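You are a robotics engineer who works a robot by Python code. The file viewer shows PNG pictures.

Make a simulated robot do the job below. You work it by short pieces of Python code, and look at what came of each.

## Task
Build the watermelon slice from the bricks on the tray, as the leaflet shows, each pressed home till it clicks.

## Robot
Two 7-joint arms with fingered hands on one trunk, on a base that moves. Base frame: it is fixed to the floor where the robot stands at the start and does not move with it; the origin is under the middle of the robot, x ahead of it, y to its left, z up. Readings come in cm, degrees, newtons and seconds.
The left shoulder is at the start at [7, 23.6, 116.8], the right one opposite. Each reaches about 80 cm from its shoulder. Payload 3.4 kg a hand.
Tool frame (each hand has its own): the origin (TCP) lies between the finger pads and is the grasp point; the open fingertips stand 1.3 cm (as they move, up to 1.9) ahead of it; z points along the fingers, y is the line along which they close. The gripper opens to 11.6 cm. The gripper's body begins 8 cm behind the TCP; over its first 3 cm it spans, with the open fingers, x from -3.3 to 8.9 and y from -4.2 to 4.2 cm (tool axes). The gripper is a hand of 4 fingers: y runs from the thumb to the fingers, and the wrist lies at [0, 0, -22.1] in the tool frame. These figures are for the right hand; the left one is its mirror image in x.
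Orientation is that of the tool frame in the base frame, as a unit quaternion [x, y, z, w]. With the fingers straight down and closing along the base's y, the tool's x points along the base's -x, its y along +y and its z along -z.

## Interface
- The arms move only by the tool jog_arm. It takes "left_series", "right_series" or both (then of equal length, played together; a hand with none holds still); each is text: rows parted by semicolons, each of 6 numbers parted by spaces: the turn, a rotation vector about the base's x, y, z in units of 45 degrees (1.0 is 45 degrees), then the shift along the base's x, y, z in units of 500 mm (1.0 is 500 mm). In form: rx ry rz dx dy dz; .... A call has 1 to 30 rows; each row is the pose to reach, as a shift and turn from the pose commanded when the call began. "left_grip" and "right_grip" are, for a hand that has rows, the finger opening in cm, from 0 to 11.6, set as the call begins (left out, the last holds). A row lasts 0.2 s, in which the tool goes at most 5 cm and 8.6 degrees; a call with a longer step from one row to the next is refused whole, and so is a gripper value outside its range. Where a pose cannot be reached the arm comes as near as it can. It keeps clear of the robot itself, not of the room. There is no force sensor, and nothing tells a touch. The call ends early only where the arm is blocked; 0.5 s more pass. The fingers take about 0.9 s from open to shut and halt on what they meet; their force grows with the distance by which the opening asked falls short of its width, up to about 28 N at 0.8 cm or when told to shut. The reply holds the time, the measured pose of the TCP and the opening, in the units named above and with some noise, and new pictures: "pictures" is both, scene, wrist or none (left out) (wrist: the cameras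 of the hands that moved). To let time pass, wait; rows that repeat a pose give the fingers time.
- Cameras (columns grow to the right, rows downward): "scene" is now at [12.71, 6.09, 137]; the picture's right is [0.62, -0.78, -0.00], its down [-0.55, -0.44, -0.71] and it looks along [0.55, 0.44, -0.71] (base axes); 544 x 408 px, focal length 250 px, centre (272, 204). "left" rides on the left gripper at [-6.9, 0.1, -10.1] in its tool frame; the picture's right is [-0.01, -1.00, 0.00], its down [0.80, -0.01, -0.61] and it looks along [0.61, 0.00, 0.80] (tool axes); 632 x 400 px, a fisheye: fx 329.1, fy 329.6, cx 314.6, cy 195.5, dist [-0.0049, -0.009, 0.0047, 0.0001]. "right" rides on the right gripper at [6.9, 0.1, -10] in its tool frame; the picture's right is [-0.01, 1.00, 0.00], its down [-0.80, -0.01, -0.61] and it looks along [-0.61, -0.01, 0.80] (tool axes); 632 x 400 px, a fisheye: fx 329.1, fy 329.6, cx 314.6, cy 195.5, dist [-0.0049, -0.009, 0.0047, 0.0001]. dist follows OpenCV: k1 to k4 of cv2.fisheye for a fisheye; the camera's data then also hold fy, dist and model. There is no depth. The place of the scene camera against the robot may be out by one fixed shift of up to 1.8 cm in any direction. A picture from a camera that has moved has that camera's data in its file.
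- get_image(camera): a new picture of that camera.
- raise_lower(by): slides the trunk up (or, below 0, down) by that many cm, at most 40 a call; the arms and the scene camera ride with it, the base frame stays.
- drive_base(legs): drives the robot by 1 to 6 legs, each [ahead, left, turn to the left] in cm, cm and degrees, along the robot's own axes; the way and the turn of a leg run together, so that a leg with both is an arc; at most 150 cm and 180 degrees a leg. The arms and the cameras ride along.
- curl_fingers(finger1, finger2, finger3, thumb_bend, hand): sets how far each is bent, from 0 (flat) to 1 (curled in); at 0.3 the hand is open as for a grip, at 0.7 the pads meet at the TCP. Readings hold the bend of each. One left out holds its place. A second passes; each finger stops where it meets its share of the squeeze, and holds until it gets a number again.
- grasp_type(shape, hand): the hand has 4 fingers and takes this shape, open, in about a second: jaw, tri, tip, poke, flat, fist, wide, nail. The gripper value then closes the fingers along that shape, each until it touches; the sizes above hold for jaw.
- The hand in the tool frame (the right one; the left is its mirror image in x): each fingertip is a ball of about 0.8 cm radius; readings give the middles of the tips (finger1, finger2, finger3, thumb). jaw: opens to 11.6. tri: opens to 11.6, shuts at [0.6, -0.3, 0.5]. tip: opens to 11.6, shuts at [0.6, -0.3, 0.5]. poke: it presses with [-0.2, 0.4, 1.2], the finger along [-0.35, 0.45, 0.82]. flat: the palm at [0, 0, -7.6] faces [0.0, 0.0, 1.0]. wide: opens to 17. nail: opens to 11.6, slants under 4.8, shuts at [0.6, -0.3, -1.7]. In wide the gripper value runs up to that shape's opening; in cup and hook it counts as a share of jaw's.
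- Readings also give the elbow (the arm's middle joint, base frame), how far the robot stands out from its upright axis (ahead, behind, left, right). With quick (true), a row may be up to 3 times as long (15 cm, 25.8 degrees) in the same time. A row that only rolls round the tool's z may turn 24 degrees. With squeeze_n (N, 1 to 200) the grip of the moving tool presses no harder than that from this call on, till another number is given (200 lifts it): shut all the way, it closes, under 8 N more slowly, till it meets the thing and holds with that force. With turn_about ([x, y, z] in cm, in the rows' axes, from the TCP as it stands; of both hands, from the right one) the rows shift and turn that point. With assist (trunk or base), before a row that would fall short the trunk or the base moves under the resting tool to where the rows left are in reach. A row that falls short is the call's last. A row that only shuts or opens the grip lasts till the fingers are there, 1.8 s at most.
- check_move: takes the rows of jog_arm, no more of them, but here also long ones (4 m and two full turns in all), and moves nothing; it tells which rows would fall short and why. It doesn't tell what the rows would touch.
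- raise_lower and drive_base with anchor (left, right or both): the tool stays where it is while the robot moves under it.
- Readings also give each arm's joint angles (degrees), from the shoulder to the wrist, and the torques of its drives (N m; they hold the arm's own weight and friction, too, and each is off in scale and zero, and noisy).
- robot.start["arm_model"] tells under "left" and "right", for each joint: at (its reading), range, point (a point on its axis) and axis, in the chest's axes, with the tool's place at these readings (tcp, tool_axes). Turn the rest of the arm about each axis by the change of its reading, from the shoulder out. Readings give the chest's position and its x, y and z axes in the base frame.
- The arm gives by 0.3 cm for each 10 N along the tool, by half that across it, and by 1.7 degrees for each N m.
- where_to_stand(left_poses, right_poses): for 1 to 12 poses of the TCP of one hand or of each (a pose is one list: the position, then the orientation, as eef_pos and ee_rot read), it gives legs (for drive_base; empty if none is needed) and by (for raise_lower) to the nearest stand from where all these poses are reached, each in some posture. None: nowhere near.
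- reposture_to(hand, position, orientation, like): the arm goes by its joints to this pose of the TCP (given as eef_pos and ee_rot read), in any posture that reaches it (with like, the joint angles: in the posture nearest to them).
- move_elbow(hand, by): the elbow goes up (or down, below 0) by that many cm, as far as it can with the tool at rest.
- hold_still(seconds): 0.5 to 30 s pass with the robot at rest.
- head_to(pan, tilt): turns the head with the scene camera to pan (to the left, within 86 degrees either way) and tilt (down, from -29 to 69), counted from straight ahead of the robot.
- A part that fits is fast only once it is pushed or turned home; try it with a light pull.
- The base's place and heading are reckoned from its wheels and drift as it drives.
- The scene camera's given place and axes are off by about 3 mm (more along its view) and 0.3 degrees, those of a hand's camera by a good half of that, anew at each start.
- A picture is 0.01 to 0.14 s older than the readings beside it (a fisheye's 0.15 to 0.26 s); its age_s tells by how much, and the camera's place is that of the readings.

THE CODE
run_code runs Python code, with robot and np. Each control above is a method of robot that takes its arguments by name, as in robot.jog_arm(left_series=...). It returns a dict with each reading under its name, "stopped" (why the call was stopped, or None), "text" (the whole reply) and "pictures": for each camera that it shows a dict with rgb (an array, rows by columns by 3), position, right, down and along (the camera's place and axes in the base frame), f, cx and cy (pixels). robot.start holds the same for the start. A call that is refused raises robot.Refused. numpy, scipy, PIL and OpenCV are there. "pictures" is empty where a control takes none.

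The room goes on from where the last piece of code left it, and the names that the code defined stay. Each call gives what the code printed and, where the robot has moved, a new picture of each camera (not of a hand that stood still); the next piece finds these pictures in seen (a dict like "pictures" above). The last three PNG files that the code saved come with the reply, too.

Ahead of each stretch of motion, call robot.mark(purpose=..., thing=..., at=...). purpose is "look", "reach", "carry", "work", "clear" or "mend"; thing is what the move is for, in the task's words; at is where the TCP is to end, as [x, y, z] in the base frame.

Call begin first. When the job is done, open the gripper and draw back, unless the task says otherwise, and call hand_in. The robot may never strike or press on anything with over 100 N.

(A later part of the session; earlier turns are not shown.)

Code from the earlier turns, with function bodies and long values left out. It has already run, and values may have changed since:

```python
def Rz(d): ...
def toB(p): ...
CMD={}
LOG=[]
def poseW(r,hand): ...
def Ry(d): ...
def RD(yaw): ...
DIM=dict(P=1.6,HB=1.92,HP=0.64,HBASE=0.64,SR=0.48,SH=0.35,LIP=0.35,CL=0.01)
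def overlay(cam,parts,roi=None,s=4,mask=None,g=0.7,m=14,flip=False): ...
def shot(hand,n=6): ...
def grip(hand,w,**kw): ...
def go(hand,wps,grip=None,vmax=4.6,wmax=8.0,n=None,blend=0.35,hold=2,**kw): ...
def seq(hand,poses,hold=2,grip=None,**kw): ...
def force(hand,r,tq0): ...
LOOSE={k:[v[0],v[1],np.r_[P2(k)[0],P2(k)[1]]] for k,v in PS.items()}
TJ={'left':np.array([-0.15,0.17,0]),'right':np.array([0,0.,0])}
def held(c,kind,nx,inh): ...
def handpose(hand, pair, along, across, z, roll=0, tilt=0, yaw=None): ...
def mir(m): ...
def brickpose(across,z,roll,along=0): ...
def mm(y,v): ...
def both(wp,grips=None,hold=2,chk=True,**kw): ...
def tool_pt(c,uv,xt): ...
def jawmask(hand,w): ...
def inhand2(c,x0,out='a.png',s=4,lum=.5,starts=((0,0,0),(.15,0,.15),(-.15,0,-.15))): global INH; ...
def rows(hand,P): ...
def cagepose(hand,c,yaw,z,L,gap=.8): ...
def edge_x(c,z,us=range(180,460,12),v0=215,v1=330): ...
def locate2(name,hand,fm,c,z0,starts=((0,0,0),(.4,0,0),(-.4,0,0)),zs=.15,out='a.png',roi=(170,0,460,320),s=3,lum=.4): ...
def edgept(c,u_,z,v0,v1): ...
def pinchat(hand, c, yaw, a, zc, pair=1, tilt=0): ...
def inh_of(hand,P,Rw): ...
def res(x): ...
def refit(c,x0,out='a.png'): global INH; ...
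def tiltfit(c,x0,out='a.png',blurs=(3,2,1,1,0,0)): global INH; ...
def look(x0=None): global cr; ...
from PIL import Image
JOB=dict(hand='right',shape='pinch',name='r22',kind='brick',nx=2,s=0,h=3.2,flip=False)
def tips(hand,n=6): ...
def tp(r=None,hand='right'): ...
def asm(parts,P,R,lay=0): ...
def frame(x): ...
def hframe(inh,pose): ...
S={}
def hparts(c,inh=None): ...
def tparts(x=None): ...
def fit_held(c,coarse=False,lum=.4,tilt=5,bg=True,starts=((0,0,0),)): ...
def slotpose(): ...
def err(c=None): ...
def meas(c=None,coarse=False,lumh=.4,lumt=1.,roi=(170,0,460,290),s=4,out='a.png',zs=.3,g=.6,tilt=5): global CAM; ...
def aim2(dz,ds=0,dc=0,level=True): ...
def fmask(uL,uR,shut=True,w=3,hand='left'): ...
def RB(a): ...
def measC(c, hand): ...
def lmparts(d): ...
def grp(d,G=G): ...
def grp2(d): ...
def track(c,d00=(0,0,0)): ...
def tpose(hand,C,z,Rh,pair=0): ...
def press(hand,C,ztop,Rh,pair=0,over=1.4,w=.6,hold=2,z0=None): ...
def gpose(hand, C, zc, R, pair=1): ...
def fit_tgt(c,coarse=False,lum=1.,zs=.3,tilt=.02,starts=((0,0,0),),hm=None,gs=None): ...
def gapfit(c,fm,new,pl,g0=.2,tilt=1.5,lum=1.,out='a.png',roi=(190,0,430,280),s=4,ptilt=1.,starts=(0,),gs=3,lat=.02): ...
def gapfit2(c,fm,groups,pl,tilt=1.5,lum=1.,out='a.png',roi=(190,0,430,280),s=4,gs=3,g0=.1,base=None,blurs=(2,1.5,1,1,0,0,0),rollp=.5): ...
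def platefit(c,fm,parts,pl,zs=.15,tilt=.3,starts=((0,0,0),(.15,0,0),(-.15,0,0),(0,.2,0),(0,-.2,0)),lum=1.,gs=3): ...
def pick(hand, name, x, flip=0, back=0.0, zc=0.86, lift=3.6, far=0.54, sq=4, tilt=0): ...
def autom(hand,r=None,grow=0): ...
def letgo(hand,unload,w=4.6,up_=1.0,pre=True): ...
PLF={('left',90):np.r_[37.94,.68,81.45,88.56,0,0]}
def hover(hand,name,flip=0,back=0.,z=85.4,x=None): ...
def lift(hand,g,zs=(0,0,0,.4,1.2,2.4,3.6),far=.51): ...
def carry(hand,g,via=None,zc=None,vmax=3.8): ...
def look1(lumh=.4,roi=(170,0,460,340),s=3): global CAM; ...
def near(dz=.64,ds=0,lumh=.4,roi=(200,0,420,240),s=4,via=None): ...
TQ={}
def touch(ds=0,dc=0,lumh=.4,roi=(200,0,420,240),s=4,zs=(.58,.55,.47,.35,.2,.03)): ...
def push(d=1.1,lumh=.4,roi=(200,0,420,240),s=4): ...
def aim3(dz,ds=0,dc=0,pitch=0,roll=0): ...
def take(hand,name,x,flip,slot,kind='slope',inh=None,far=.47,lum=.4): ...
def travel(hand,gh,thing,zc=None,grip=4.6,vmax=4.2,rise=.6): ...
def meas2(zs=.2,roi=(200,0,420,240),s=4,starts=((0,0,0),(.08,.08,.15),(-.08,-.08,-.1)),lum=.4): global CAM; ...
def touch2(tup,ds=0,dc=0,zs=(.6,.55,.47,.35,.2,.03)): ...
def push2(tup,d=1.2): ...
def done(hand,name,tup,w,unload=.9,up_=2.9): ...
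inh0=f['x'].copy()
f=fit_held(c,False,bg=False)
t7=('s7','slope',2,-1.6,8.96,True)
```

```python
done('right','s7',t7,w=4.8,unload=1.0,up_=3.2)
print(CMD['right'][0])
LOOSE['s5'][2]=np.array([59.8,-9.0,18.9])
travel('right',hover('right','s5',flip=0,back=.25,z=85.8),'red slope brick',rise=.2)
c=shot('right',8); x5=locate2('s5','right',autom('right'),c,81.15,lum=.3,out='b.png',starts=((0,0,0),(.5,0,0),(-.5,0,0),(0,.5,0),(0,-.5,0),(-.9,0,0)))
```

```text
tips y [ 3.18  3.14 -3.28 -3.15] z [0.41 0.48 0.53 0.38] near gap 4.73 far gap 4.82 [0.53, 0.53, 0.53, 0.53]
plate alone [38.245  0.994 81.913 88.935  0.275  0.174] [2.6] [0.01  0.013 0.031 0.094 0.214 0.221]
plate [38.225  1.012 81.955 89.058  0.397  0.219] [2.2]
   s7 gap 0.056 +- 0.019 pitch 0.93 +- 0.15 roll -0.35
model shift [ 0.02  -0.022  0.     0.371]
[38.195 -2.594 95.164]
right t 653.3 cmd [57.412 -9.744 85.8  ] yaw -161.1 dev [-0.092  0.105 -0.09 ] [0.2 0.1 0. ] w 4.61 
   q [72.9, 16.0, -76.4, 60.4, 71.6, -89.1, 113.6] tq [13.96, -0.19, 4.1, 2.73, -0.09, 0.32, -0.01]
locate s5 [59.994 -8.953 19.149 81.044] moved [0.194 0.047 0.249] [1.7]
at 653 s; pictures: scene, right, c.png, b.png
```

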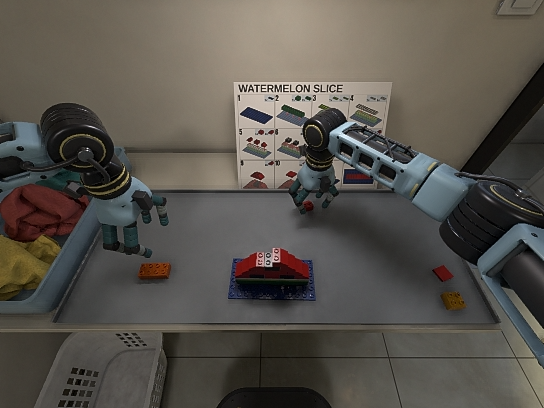

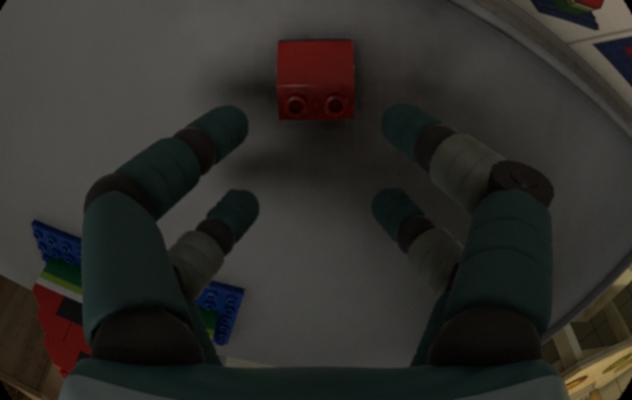

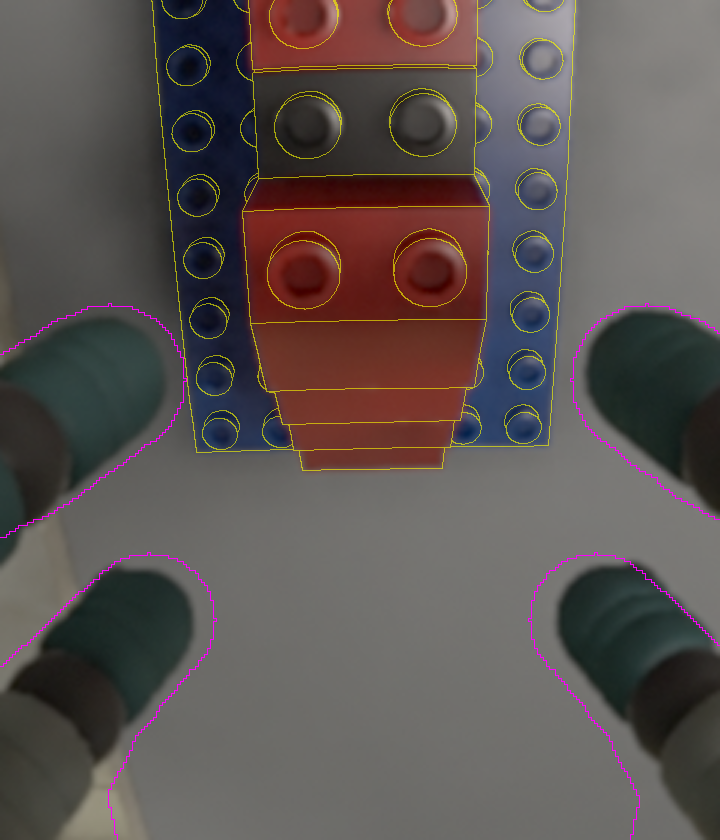

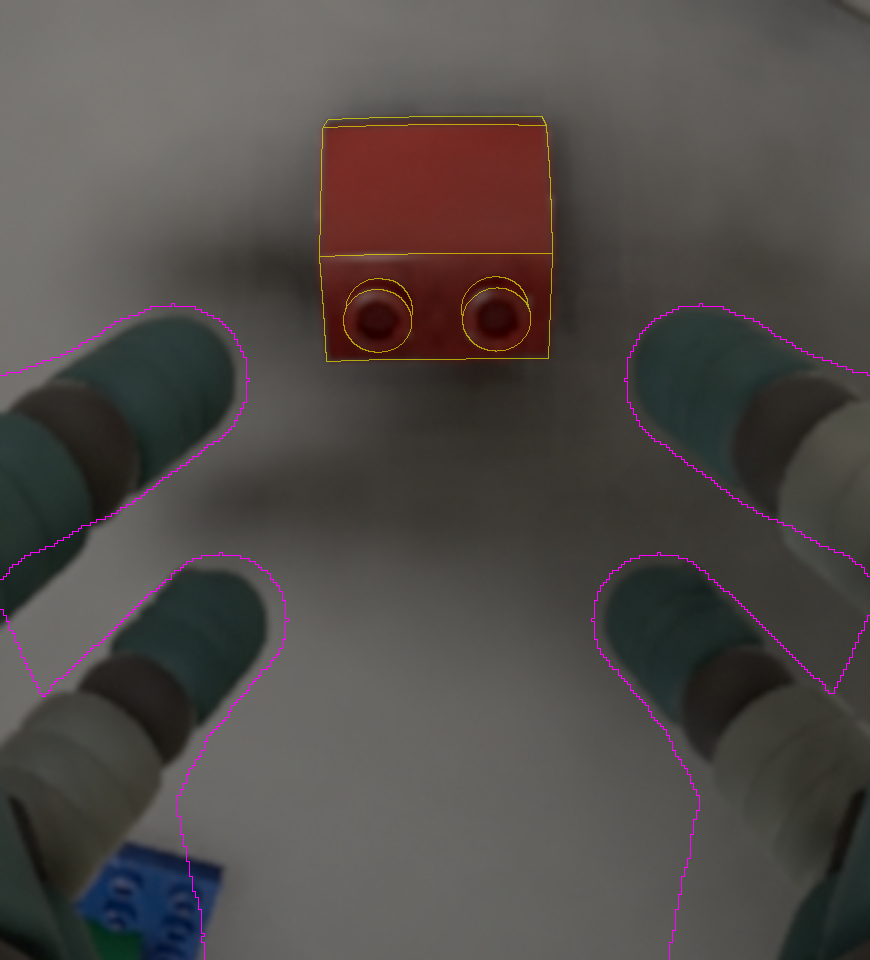

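```python
f=take('right','s5',x5,0,(1.6,8.96),far=.465); inh0=f['x'].copy()
T=np.array(LOG[-1]['right_fingertips']); assert T[1,1]>2.8 and T[2,1]<-2.8
assert f['rms'][0]<4.5
gg=aim2(1.4,-.7,level=False); print(gg[0],CMD['right'][0])
carry('right',gg,zc=gg[0][2]+2.5)
S['fm']=autom('right')
meas2(roi=(170,0,460,300),s=3,starts=((0,0,0),(.2,0,0),(-.2,0,0),(0,.2,0),(0,-.2,0)))
```

```text
tips y [ 2.52  1.15 -1.43 -2.4 ] z [0.45 0.56 0.52 0.5 ] near gap 3.32 far gap 0.98 [0.59, 0.68, 0.66, 0.59]
   tips y [ 2.08  0.4  -0.52 -2.03] z [0.38 0.52 0.38 0.29] near gap 2.51 far gap -0.68 [0.61, 0.72, 0.71, 0.6]
   tips y [ 1.99  2.87 -3.03 -2.08] z [0.41 0.69 0.59 0.36] near gap 2.47 far gap 4.30 [0.62, 0.55, 0.54, 0.6]
[ 2.472  0.048  1.165  0.581 -0.723  1.322] [1.6]
[38.128  0.828 93.295] [57.609 -9.707 86.004]
right t 662.1 cmd [38.128  0.828 93.295] yaw -92.3 dev [-0.126  0.108 -0.025] [-0.2 -0.1  0. ] w 2.58 
   q [74.8, 17.6, -78.3, 106.3, 78.2, -99.9, 88.4] tq [11.25, -1.2, 6.03, 1.24, 0.0, 0.18, -0.03]
   tips y [ 1.99  2.96 -3.03 -2.08] z [0.41 0.64 0.59 0.36] near gap 2.47 far gap 4.39 [0.62, 0.55, 0.54, 0.6]
target [38.323  1.036 81.753 88.764  0.416  0.152] [2.7]
  ERR along -0.748 across -0.139 height 1.430 | roll 0.16 pitch -0.41 yaw 0.29
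at 662 s; pictures: scene, right, b.png, a.png
```

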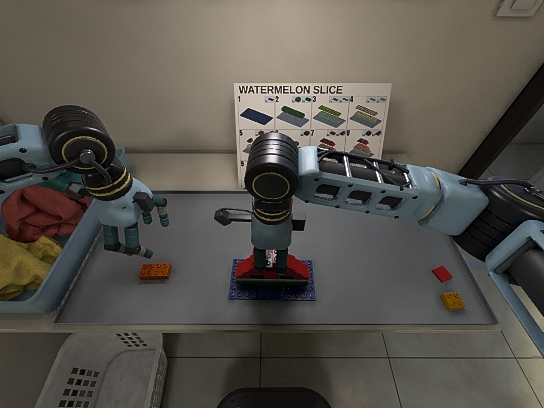

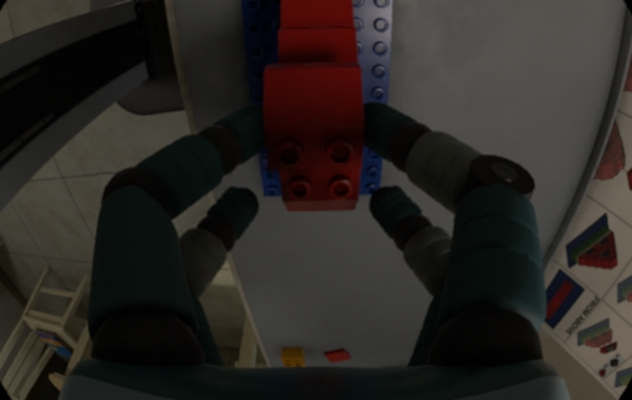

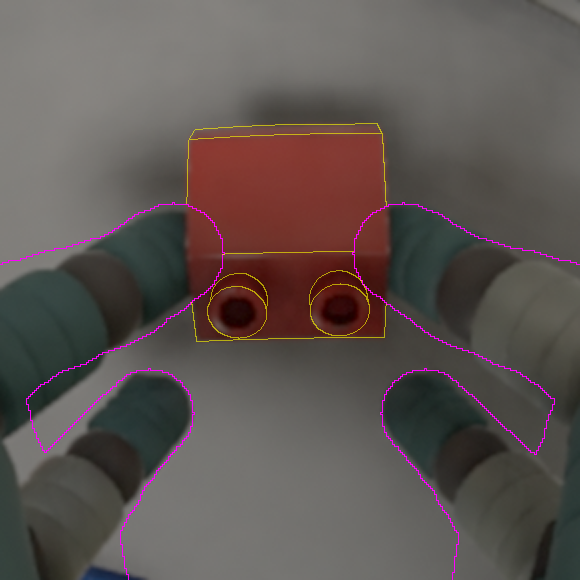

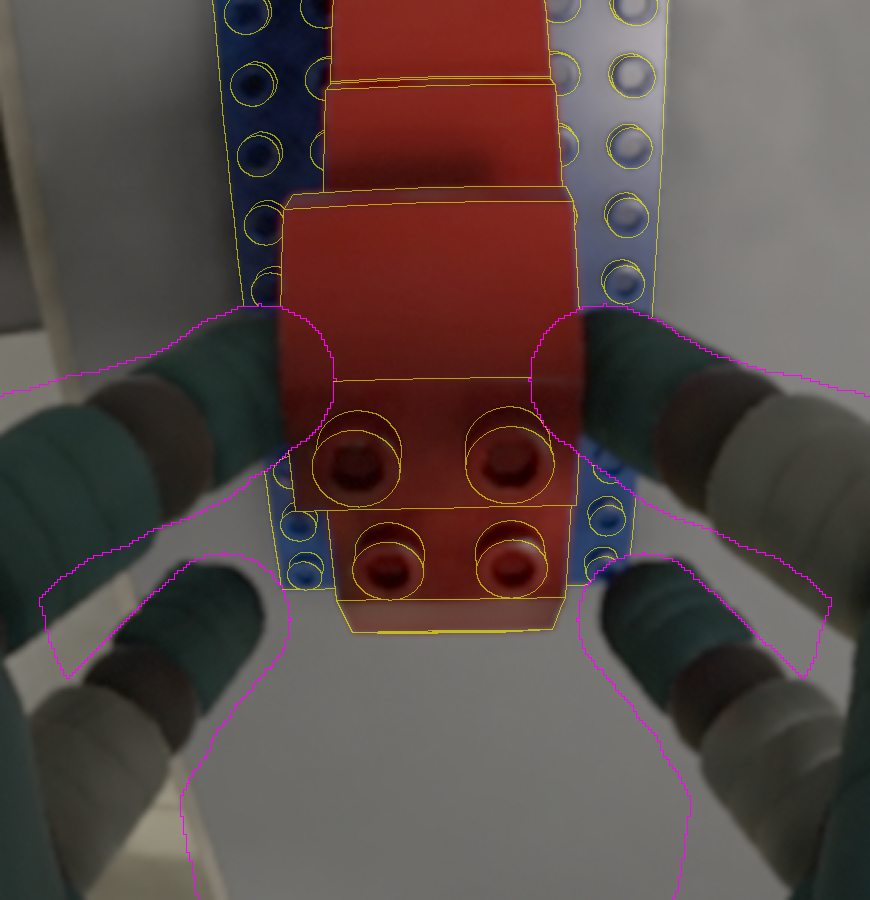

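```python
seq('right',[aim3(1.2,-.5),aim3(.9,-.27),aim3(.72,-.1),aim3(.64,-.01)],hold=4,quiet=True)
meas2()
```

```text
target [38.228  1.077 81.794 88.352  0.39   0.338] [3.0]
  ERR along 0.029 across 0.052 height 0.600 | roll 0.18 pitch 0.03 yaw 0.41
at 664 s; pictures: scene, right, a.png
```

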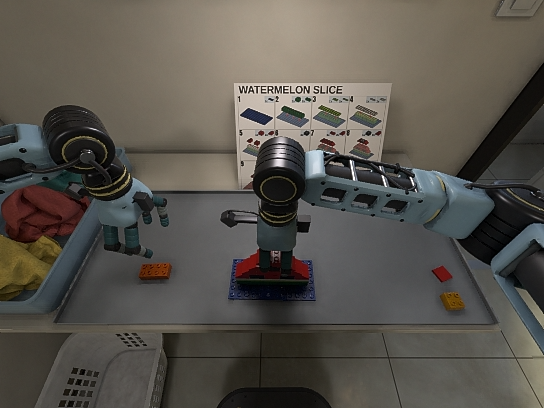

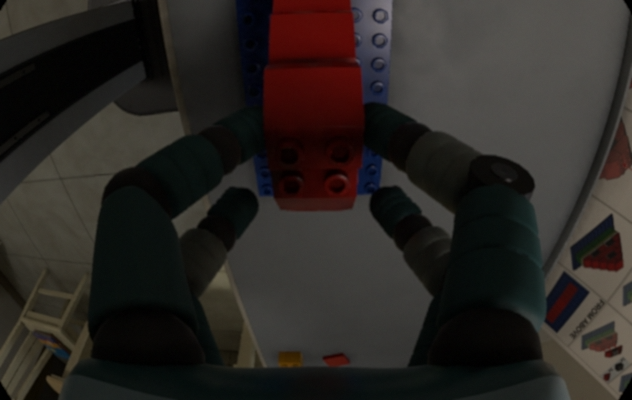

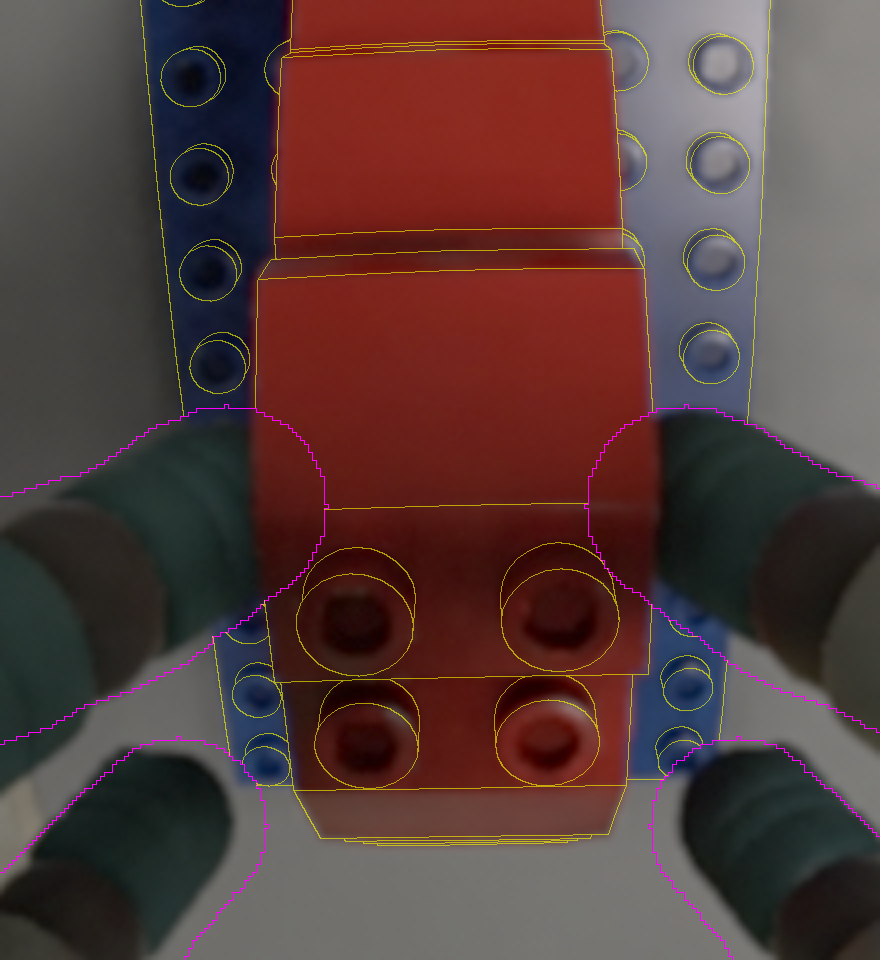

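```python
t5=('s5','slope',2,1.6,8.96,False)
xx=touch2(t5,ds=.02,dc=.0,zs=(.57,.53,.47,.35,.2,.03))
```

```text
force (array([-0.308,  1.097,  7.563]), np.float64(7.83707134003051))
target [38.26   1.046 81.56  88.463  0.183  0.02 ] [3.2]
  ERR along 0.020 across 0.020 height 0.269 | roll -0.32 pitch 0.20 yaw -0.11
plate [38.248  1.041 81.568 88.444  0.099  0.106] [3.0]
   s5 gap 0.305 +- 0.015 pitch -1.56 +- 0.22 roll 0.19
at 666 s; pictures: scene, right, a.png
```

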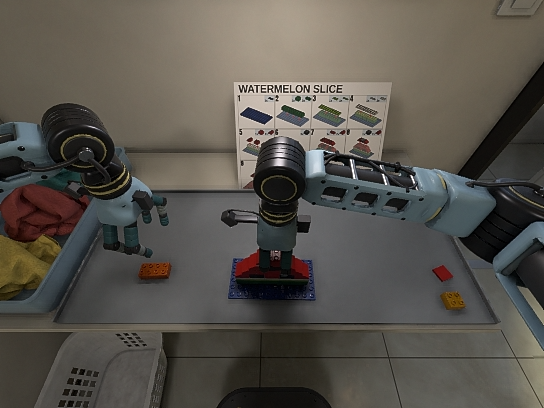

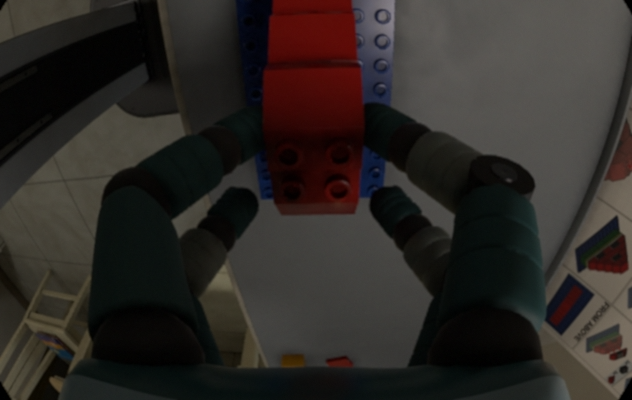

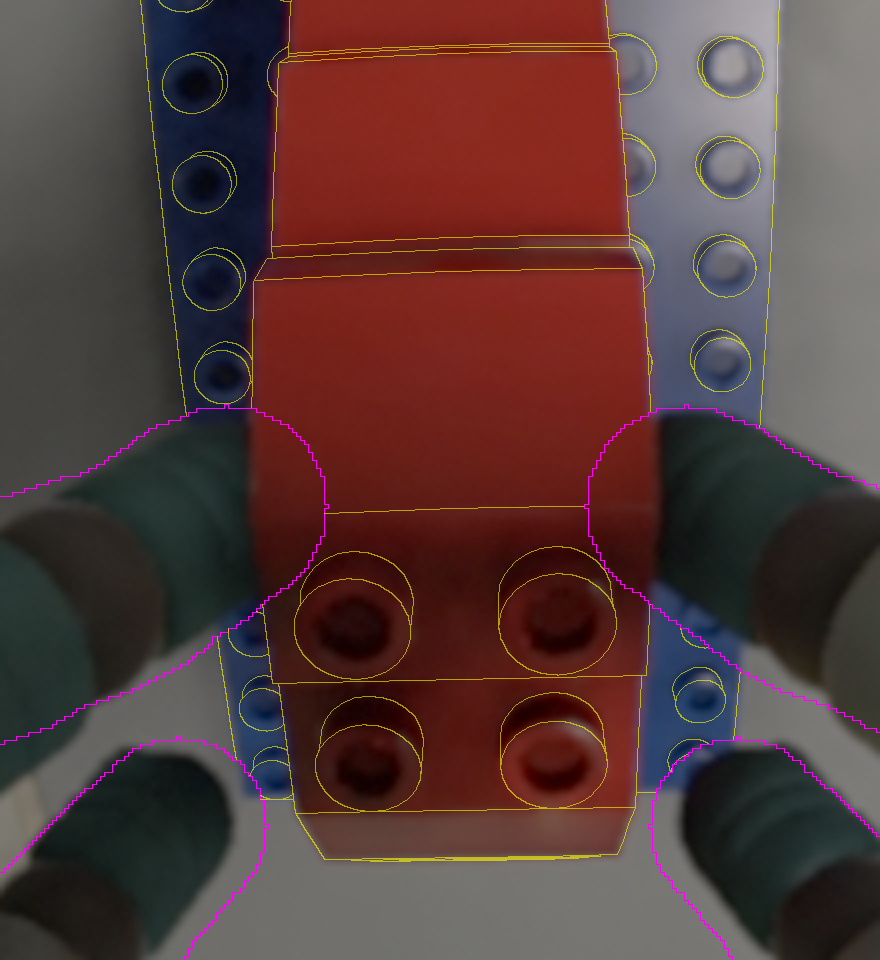

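```python
xx=push2(t5,1.2)
```

```text
tips y [ 1.83  2.96 -3.03 -2.08] z [0.3  0.64 0.59 0.36] near gap 2.31 far gap 4.39 [0.63, 0.55, 0.54, 0.6]
force (array([ 1.599, -0.478, 25.069]), np.float64(25.587110904857372))
target [38.152  0.94  80.836 88.449 -0.25   0.358] [3.7]
  ERR along -0.020 across 0.075 height -0.193 | roll 0.00 pitch 0.64 yaw -0.09
plate [38.128  0.879 80.841 88.368 -0.68   0.496] [3.2]
   s5 gap 0.057 +- 0.013 pitch -0.98 +- 0.21 roll -0.58
at 667 s; pictures: scene, right, a.png
```

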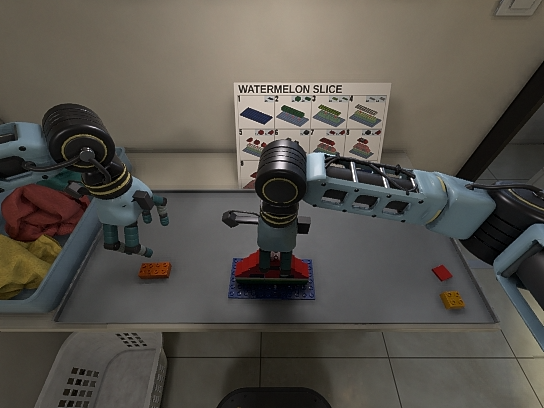

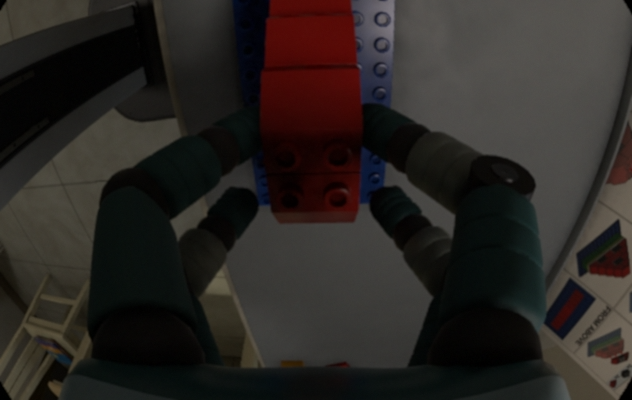

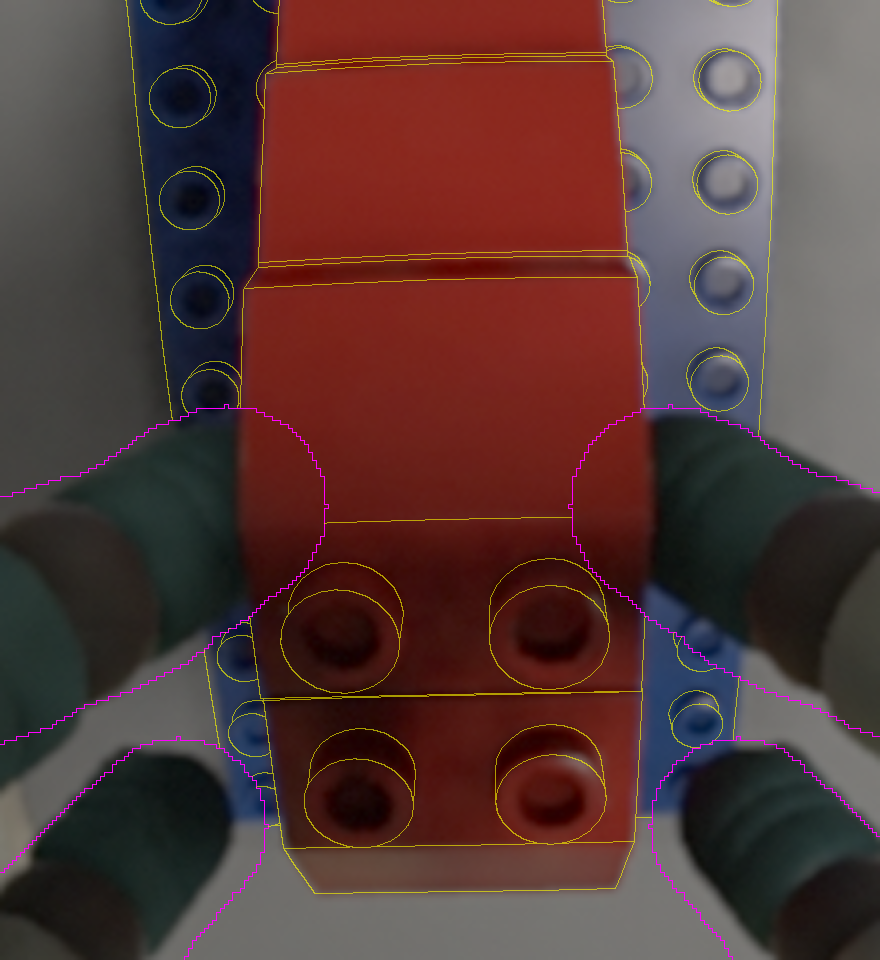

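```python
xx=push2(t5,.28)
```

```text
tips y [ 2.    2.96 -3.03 -2.12] z [0.3  0.64 0.59 0.29] near gap 2.52 far gap 4.39 [0.62, 0.55, 0.54, 0.6]
force (array([ 2.959, -1.01 , 30.019]), np.float64(30.930298567581957))
target [38.195  0.898 80.608 88.433 -0.45   0.381] [3.5]
  ERR along -0.031 across 0.028 height -0.240 | roll 0.02 pitch 0.84 yaw -0.08
plate [38.184  0.856 80.608 88.414 -0.75   0.46 ] [3.3]
   s5 gap 0.049 +- 0.011 pitch -0.57 +- 0.19 roll -0.50
at 668 s; pictures: scene, a.png
```

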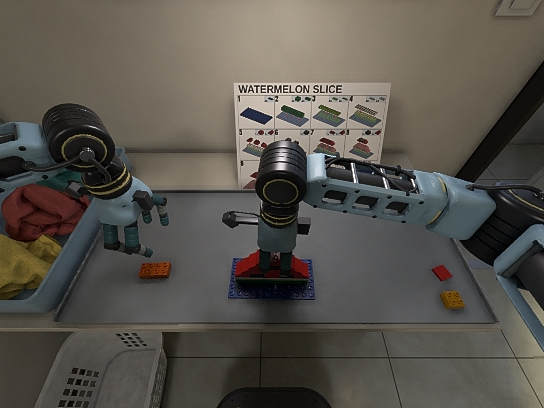

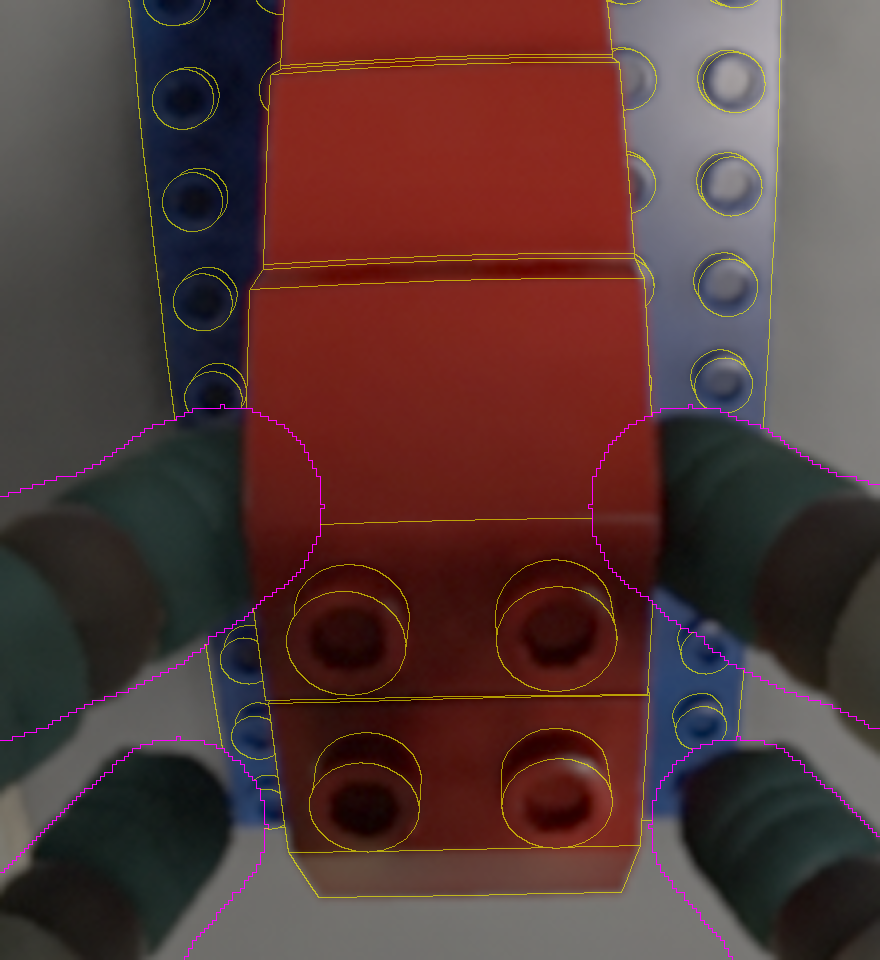

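```python
done('right','s5',t5,w=5.1,unload=1.2,up_=3.2)
print(CMD['right'][0])
LOOSE['tile'][2]=np.array([39.3,-39.3,20.1])
travel('right',hover('right','tile',flip=180,z=85.3),'red tile',rise=.4,grip=4.4)
c=shot('right',8); xt=locate2('tile','right',autom('right'),c,81.15,lum=.3,out='b.png',starts=((0,0,0),(.5,0,0),(-.5,0,0),(0,.5,0),(0,-.5,0)),roi=(200,0,420,200),s=4)
print(DIM)
```

```text
tips y [ 3.28  3.25 -3.33 -3.34] z [0.35 0.43 0.5  0.56] near gap 5.02 far gap 4.98 [0.53, 0.53, 0.52, 0.53]
plate alone [38.311  1.084 81.809 88.499  0.408  0.223] [2.6] [0.008 0.014 0.029 0.081 0.178 0.202]
plate [38.298  1.11  81.877 88.548  0.595  0.02 ] [2.0]
   s5 gap 0.031 +- 0.014 pitch 0.91 +- 0.17 roll -0.36
model shift [ 0.073  0.098  0.    -0.51 ]
[38.168  0.107 94.983]
right t 674.2 cmd [ 41.437 -38.593  85.3  ] yaw 20.1 dev [-0.03  -0.055 -0.15 ] [ 0.2 -0.1  0.2] w 4.4 
   q [61.1, 80.4, -75.5, 107.9, 81.2, -77.9, -82.4] tq [7.8, 3.25, 5.49, 1.69, -0.07, 0.01, -0.01]
locate tile [ 39.115 -39.245  20.784  81.18 ] moved [-0.185  0.055  0.684] [1.3]
{'P': 1.6, 'HB': 1.92, 'HP': 0.64, 'HBASE': 0.64, 'SR': 0.455, 'SH': 0.45, 'LIP': 0.7, 'CL': 0.03, 'HR': 0.29, 'HD': 0.3}
at 674 s; pictures: scene, right, c.png, b.png
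```

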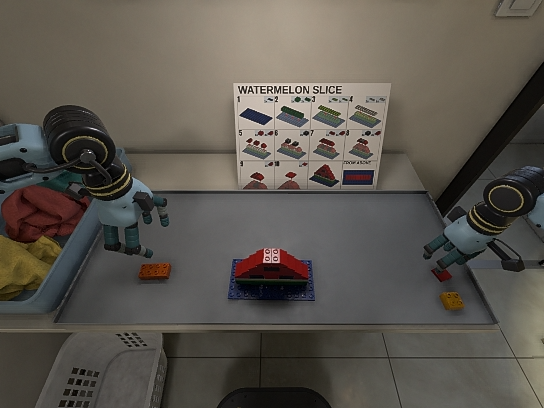

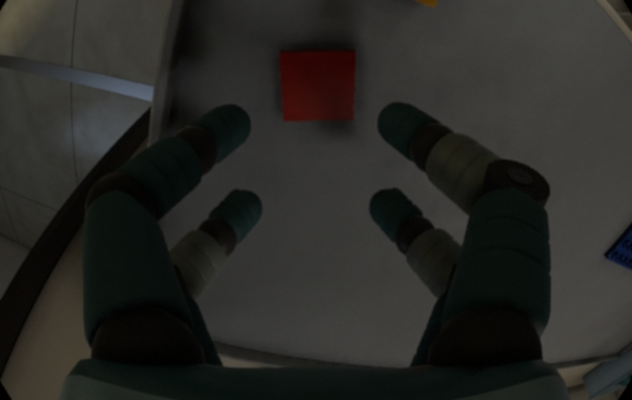

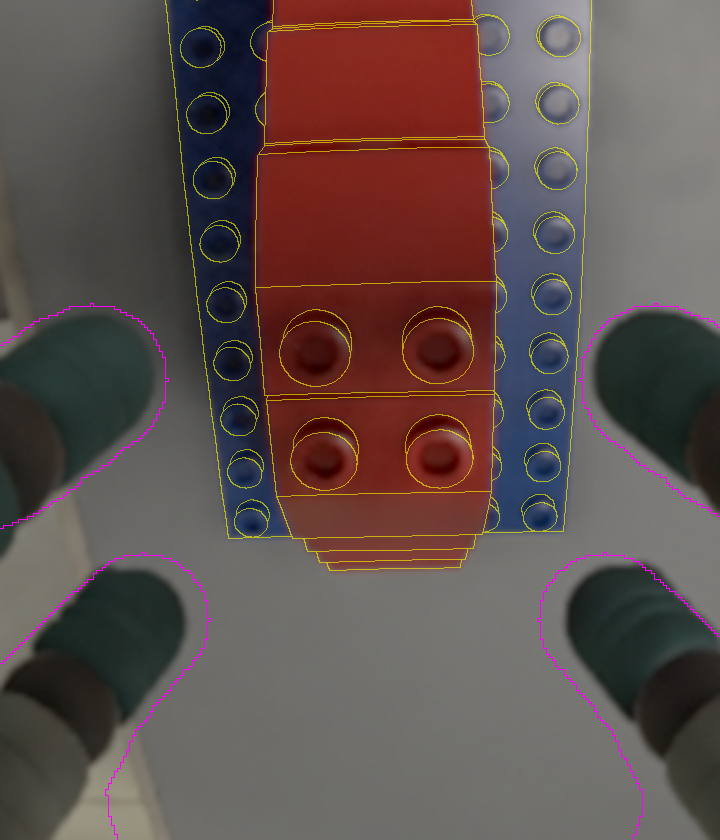

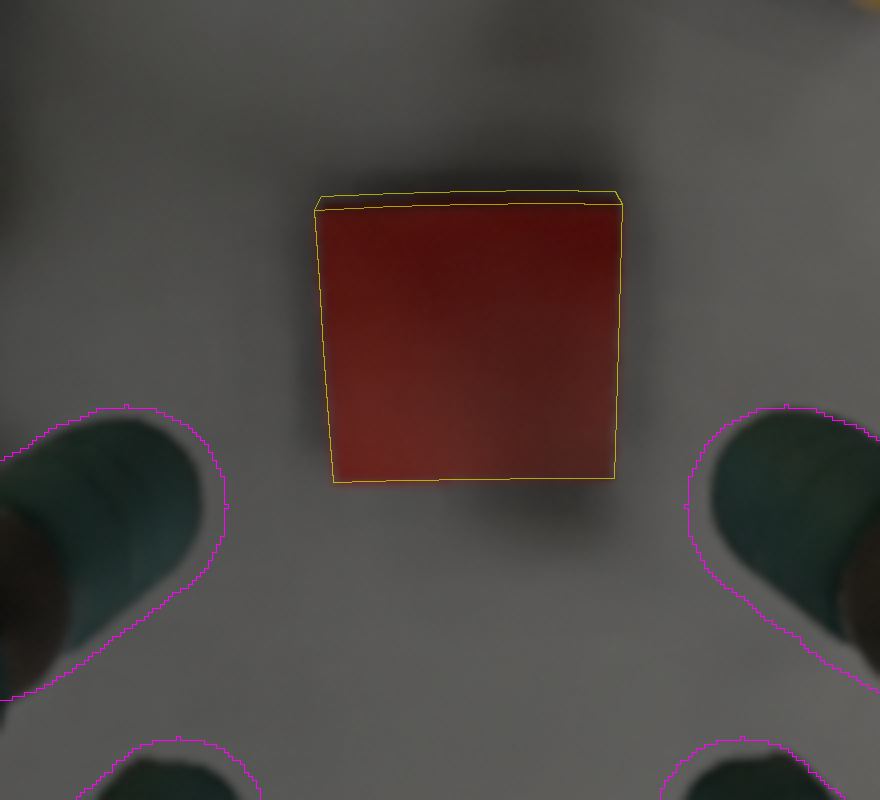

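```python
h='right'; Rt_=RD(xt[2]+360)@Ry(-4); C=xt[:2].copy()
robot.mark(purpose='reach',thing='red tile',at=toB(gpose(h,C,xt[3]+.8,Rt_)[0]).tolist())
r=go(h,[gpose(h,C,xt[3]+2.4,Rt_),gpose(h,C,xt[3]+1.05,Rt_)],vmax=1.2,hold=3,grip=4.0,quiet=True); tp(hand=h)
TQ[h]=np.array(r[h+'_joint torques'])
c=shot(h,8); xt=locate2('tile',h,autom(h),c,81.15,lum=.3,out='b.png',starts=((0,0,0),),roi=(200,30,420,230),s=4)
print(poseW(r,h)[0]-CMD[h][0], TJ)
```

```text
tips y [ 2.84  2.82 -2.81 -2.8 ] z [0.54 0.35 0.45 0.47] near gap 4.04 far gap 4.03 [0.57, 0.56, 0.56, 0.56]
locate tile [ 39.126 -39.305  20.893  81.093] moved [ 0.011 -0.06   0.109] [1.1]
[-0.029  0.085 -0.056] {'left': array([-0.15,  0.17,  0.  ]), 'right': array([0.35, 0.07, 0.  ])}
at 676 s; pictures: scene, right, b.png
```

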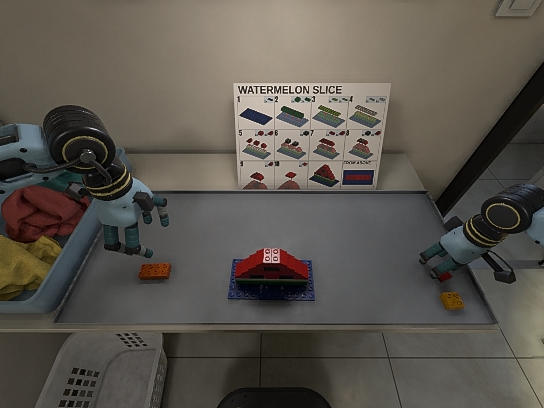

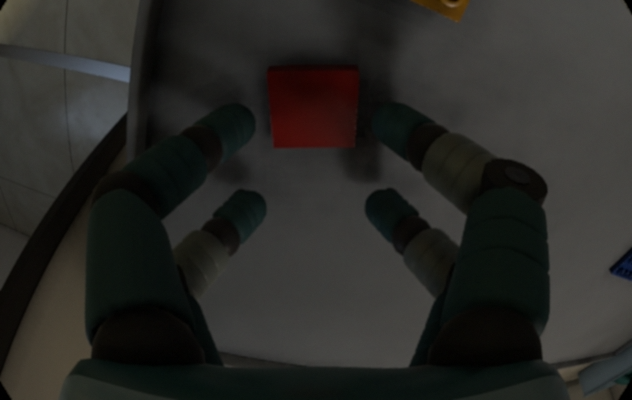

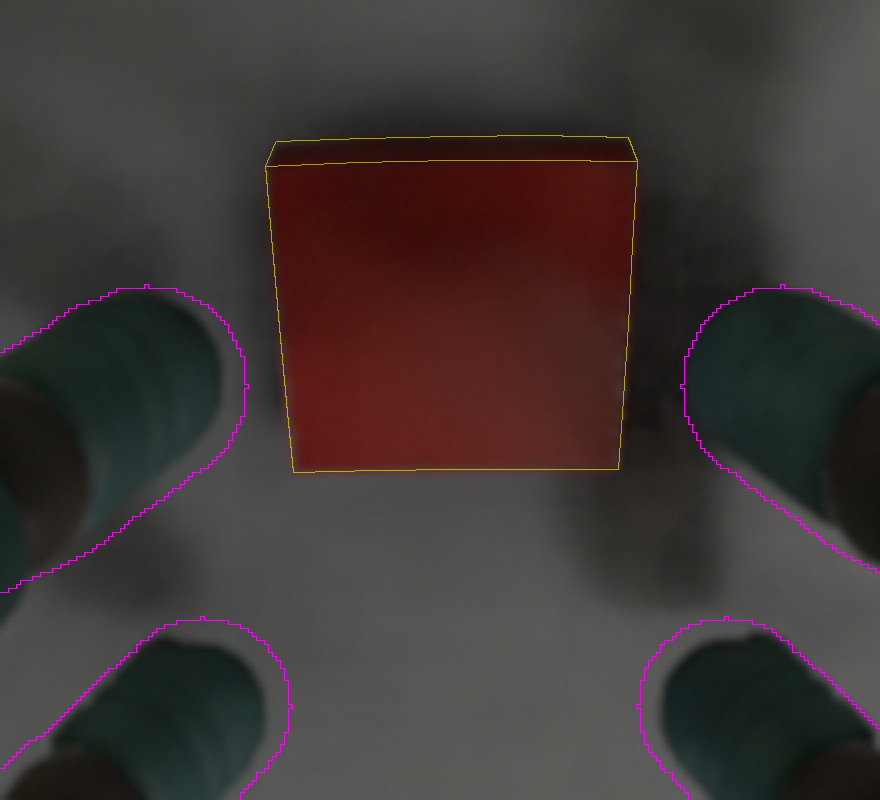

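```python
C=xt[:2].copy()
for zc in (.95,.83,.72,.62):
    r=seq(h,[gpose(h,C,81.09+zc,Rt_)],hold=1,quiet=True); F=force(h,r,TQ[h]); print(zc,F,(poseW(r,h)[0]-CMD[h][0])[2]); tp(hand=h)
    ZC=zc
    if F[1]>2.0: break
c=shot(h,8); xt=locate2('tile',h,autom(h),c,81.09,lum=.3,out='b.png',starts=((0,0,0),),roi=(200,30,420,230),s=4)
```

```text
0.95 (array([-0.769,  0.807,  1.405]), np.float64(0.6535294247796132)) -0.1057340910542024
   tips y [ 2.84  2.82 -2.81 -2.8 ] z [0.54 0.35 0.45 0.47] near gap 4.04 far gap 4.03 [0.57, 0.56, 0.56, 0.56]
0.83 (array([-0.35 , -0.259,  1.599]), np.float64(1.305418422579678)) 0.004265908945797037
   tips y [ 2.84  2.82 -2.81 -2.8 ] z [0.54 0.35 0.45 0.47] near gap 4.04 far gap 4.03 [0.57, 0.56, 0.56, 0.56]
0.72 (array([ 0.601,  1.112, -0.239]), np.float64(0.25918456775513043)) -0.16573409105420467
   tips y [ 2.84  2.82 -2.81 -2.8 ] z [0.54 0.35 0.45 0.47] near gap 4.04 far gap 4.03 [0.57, 0.56, 0.56, 0.56]
0.62 (array([-0.233,  0.518,  3.067]), np.float64(2.823974719331288)) -0.1057340910542024
   tips y [ 2.84  2.82 -2.81 -2.8 ] z [0.54 0.35 0.45 0.47] near gap 4.04 far gap 4.03 [0.57, 0.56, 0.56, 0.56]
locate tile [ 39.077 -39.299  20.949  81.046] moved [-0.049  0.006  0.056] [1.3]
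at 678 s; pictures: scene, right, b.png
```

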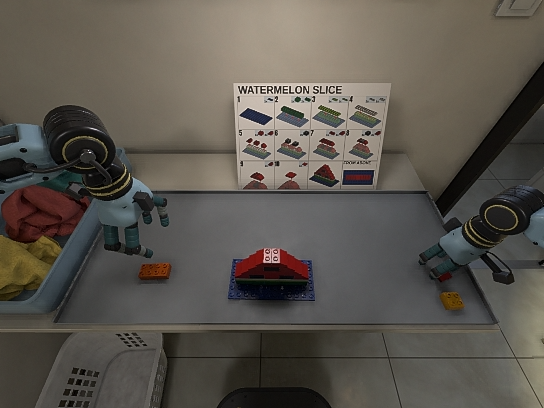

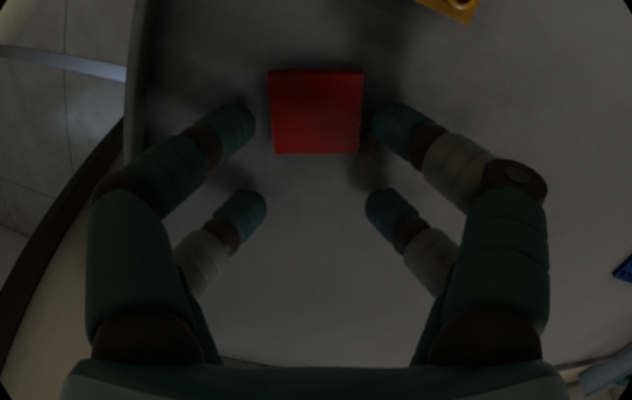

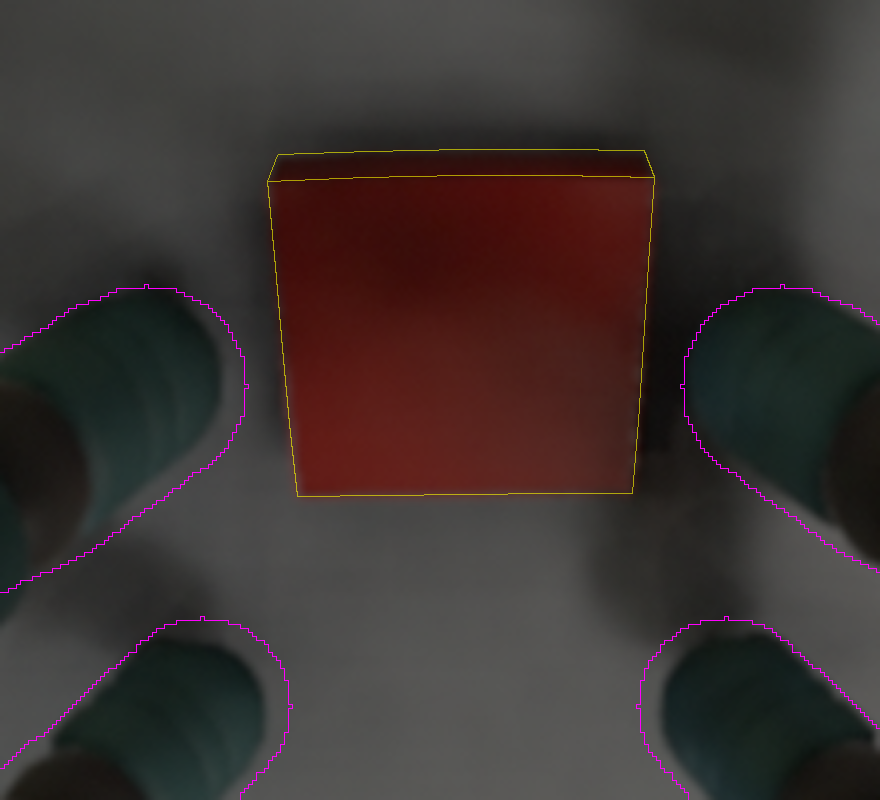

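```python
gT=gpose(h,xt[:2],81.76,Rt_)
r=seq(h,[gT],hold=0,quiet=True)
r=grip(h,0,squeeze_n=2,quiet=True); tp(hand=h); print(force(h,r,TQ[h]))
S.clear(); S.update(hand='right',held=[('tile','tile',2,0,0,False)],inh=np.array([2.15,.1,1.15,0,4,0.]),tp='model',tx=np.array(PLF['right',90],float),slot=(0,10.88,True)); JOB['hand']='right'
def tilelook(out='a.png',lum=.4,tilt=8):
    c=shot('right',8); S['fm']=autom('right',grow=0)
    f=fit_held(c,True,bg=False,lum=lum,tilt=tilt); print('   tile in hand',f['x'],f['rms'],'sd',f['sd'])
    if out: Image.fromarray(overlay(c,hparts(c),roi=(200,30,420,230),s=4,g=.5)).save(out)
    return c
c=tilelook()
```

```text
tips y [ 2.26  0.85 -0.94 -2.35] z [0.5  0.52 0.52 0.47] near gap 3.01 far gap 0.19 [0.6, 0.69, 0.69, 0.61]
(array([ 0.537, -1.475,  2.195]), np.float64(2.791604708679842))
   tile in hand [ 2.163  0.016  1.338 -0.253 10.722  0.25 ] [1.5] sd [0.009 0.006 0.019 0.377 0.326 0.184]
at 680 s; pictures: scene, right, a.png
```

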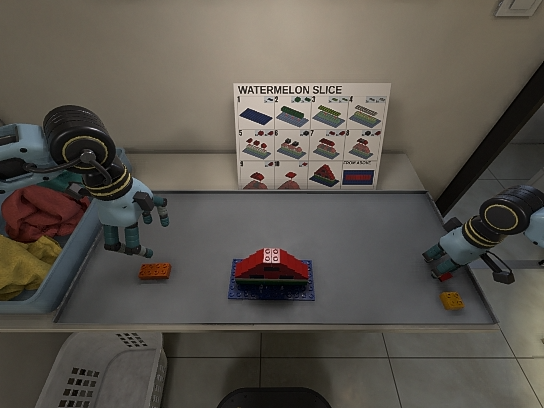

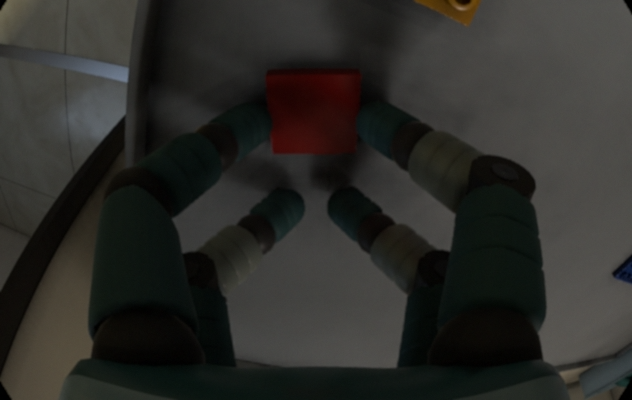

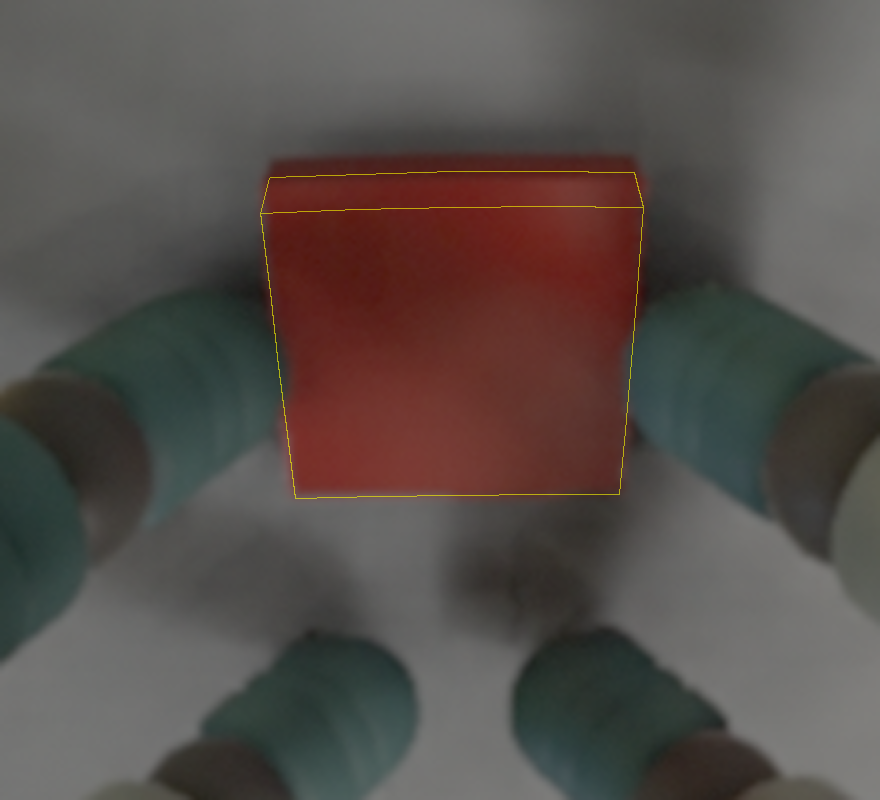

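```python
p,R=CMD[h]; Pt=np.r_[xt[:2],xt[3]]; Rtile=Rz(xt[2])
best=None
for pit in (-4,4):
  for x0 in (2.25,2.45):
    S['inh']=np.array([x0,.05,1.2,0,pit,0.]); f=fit_held(c,False,bg=False,tilt=1.5); print(f['x'],f['rms'])
    if best is None or f['rms'][0]<best['rms'][0]: best=f
S['inh']=best['x']; inhT0=best['x'].copy()
robot.mark(purpose='carry',thing='red tile',at=toB(aim2(0,level=False)[0]).tolist())
r=seq(h,[(p+[0,0,z],R) for z in (.15,.45,.8,1.1)],hold=0,quiet=True); tp(hand=h)
c=shot('right',3); S['fm']=autom('right'); f=fit_held(c,False,bg=False,tilt=4,starts=((0,0,0),(0,0,.5),(0,0,1.1))); print(f['x'],f['rms'])
Image.fromarray(overlay(c,hparts(c),roi=(200,30,420,230),s=4,g=.5)).save('a.png')
```

```text
[2.287 0.023 1.252 0.575 2.463 0.347] [1.2]
[2.275 0.02  1.278 0.39  2.1   0.265] [1.2]
[2.282 0.022 1.261 0.498 2.398 0.266] [1.2]
[2.286 0.026 1.256 0.832 2.638 0.311] [1.2]
   tips y [ 1.21  0.63 -0.75 -1.31] z [0.4  0.51 0.57 0.47] near gap 0.92 far gap -0.22 [0.66, 0.7, 0.7, 0.67]
[ 2.334 -0.015  2.362 -0.978  1.751 -0.41 ] [1.4]
at 682 s; pictures: scene, right, a.png
```

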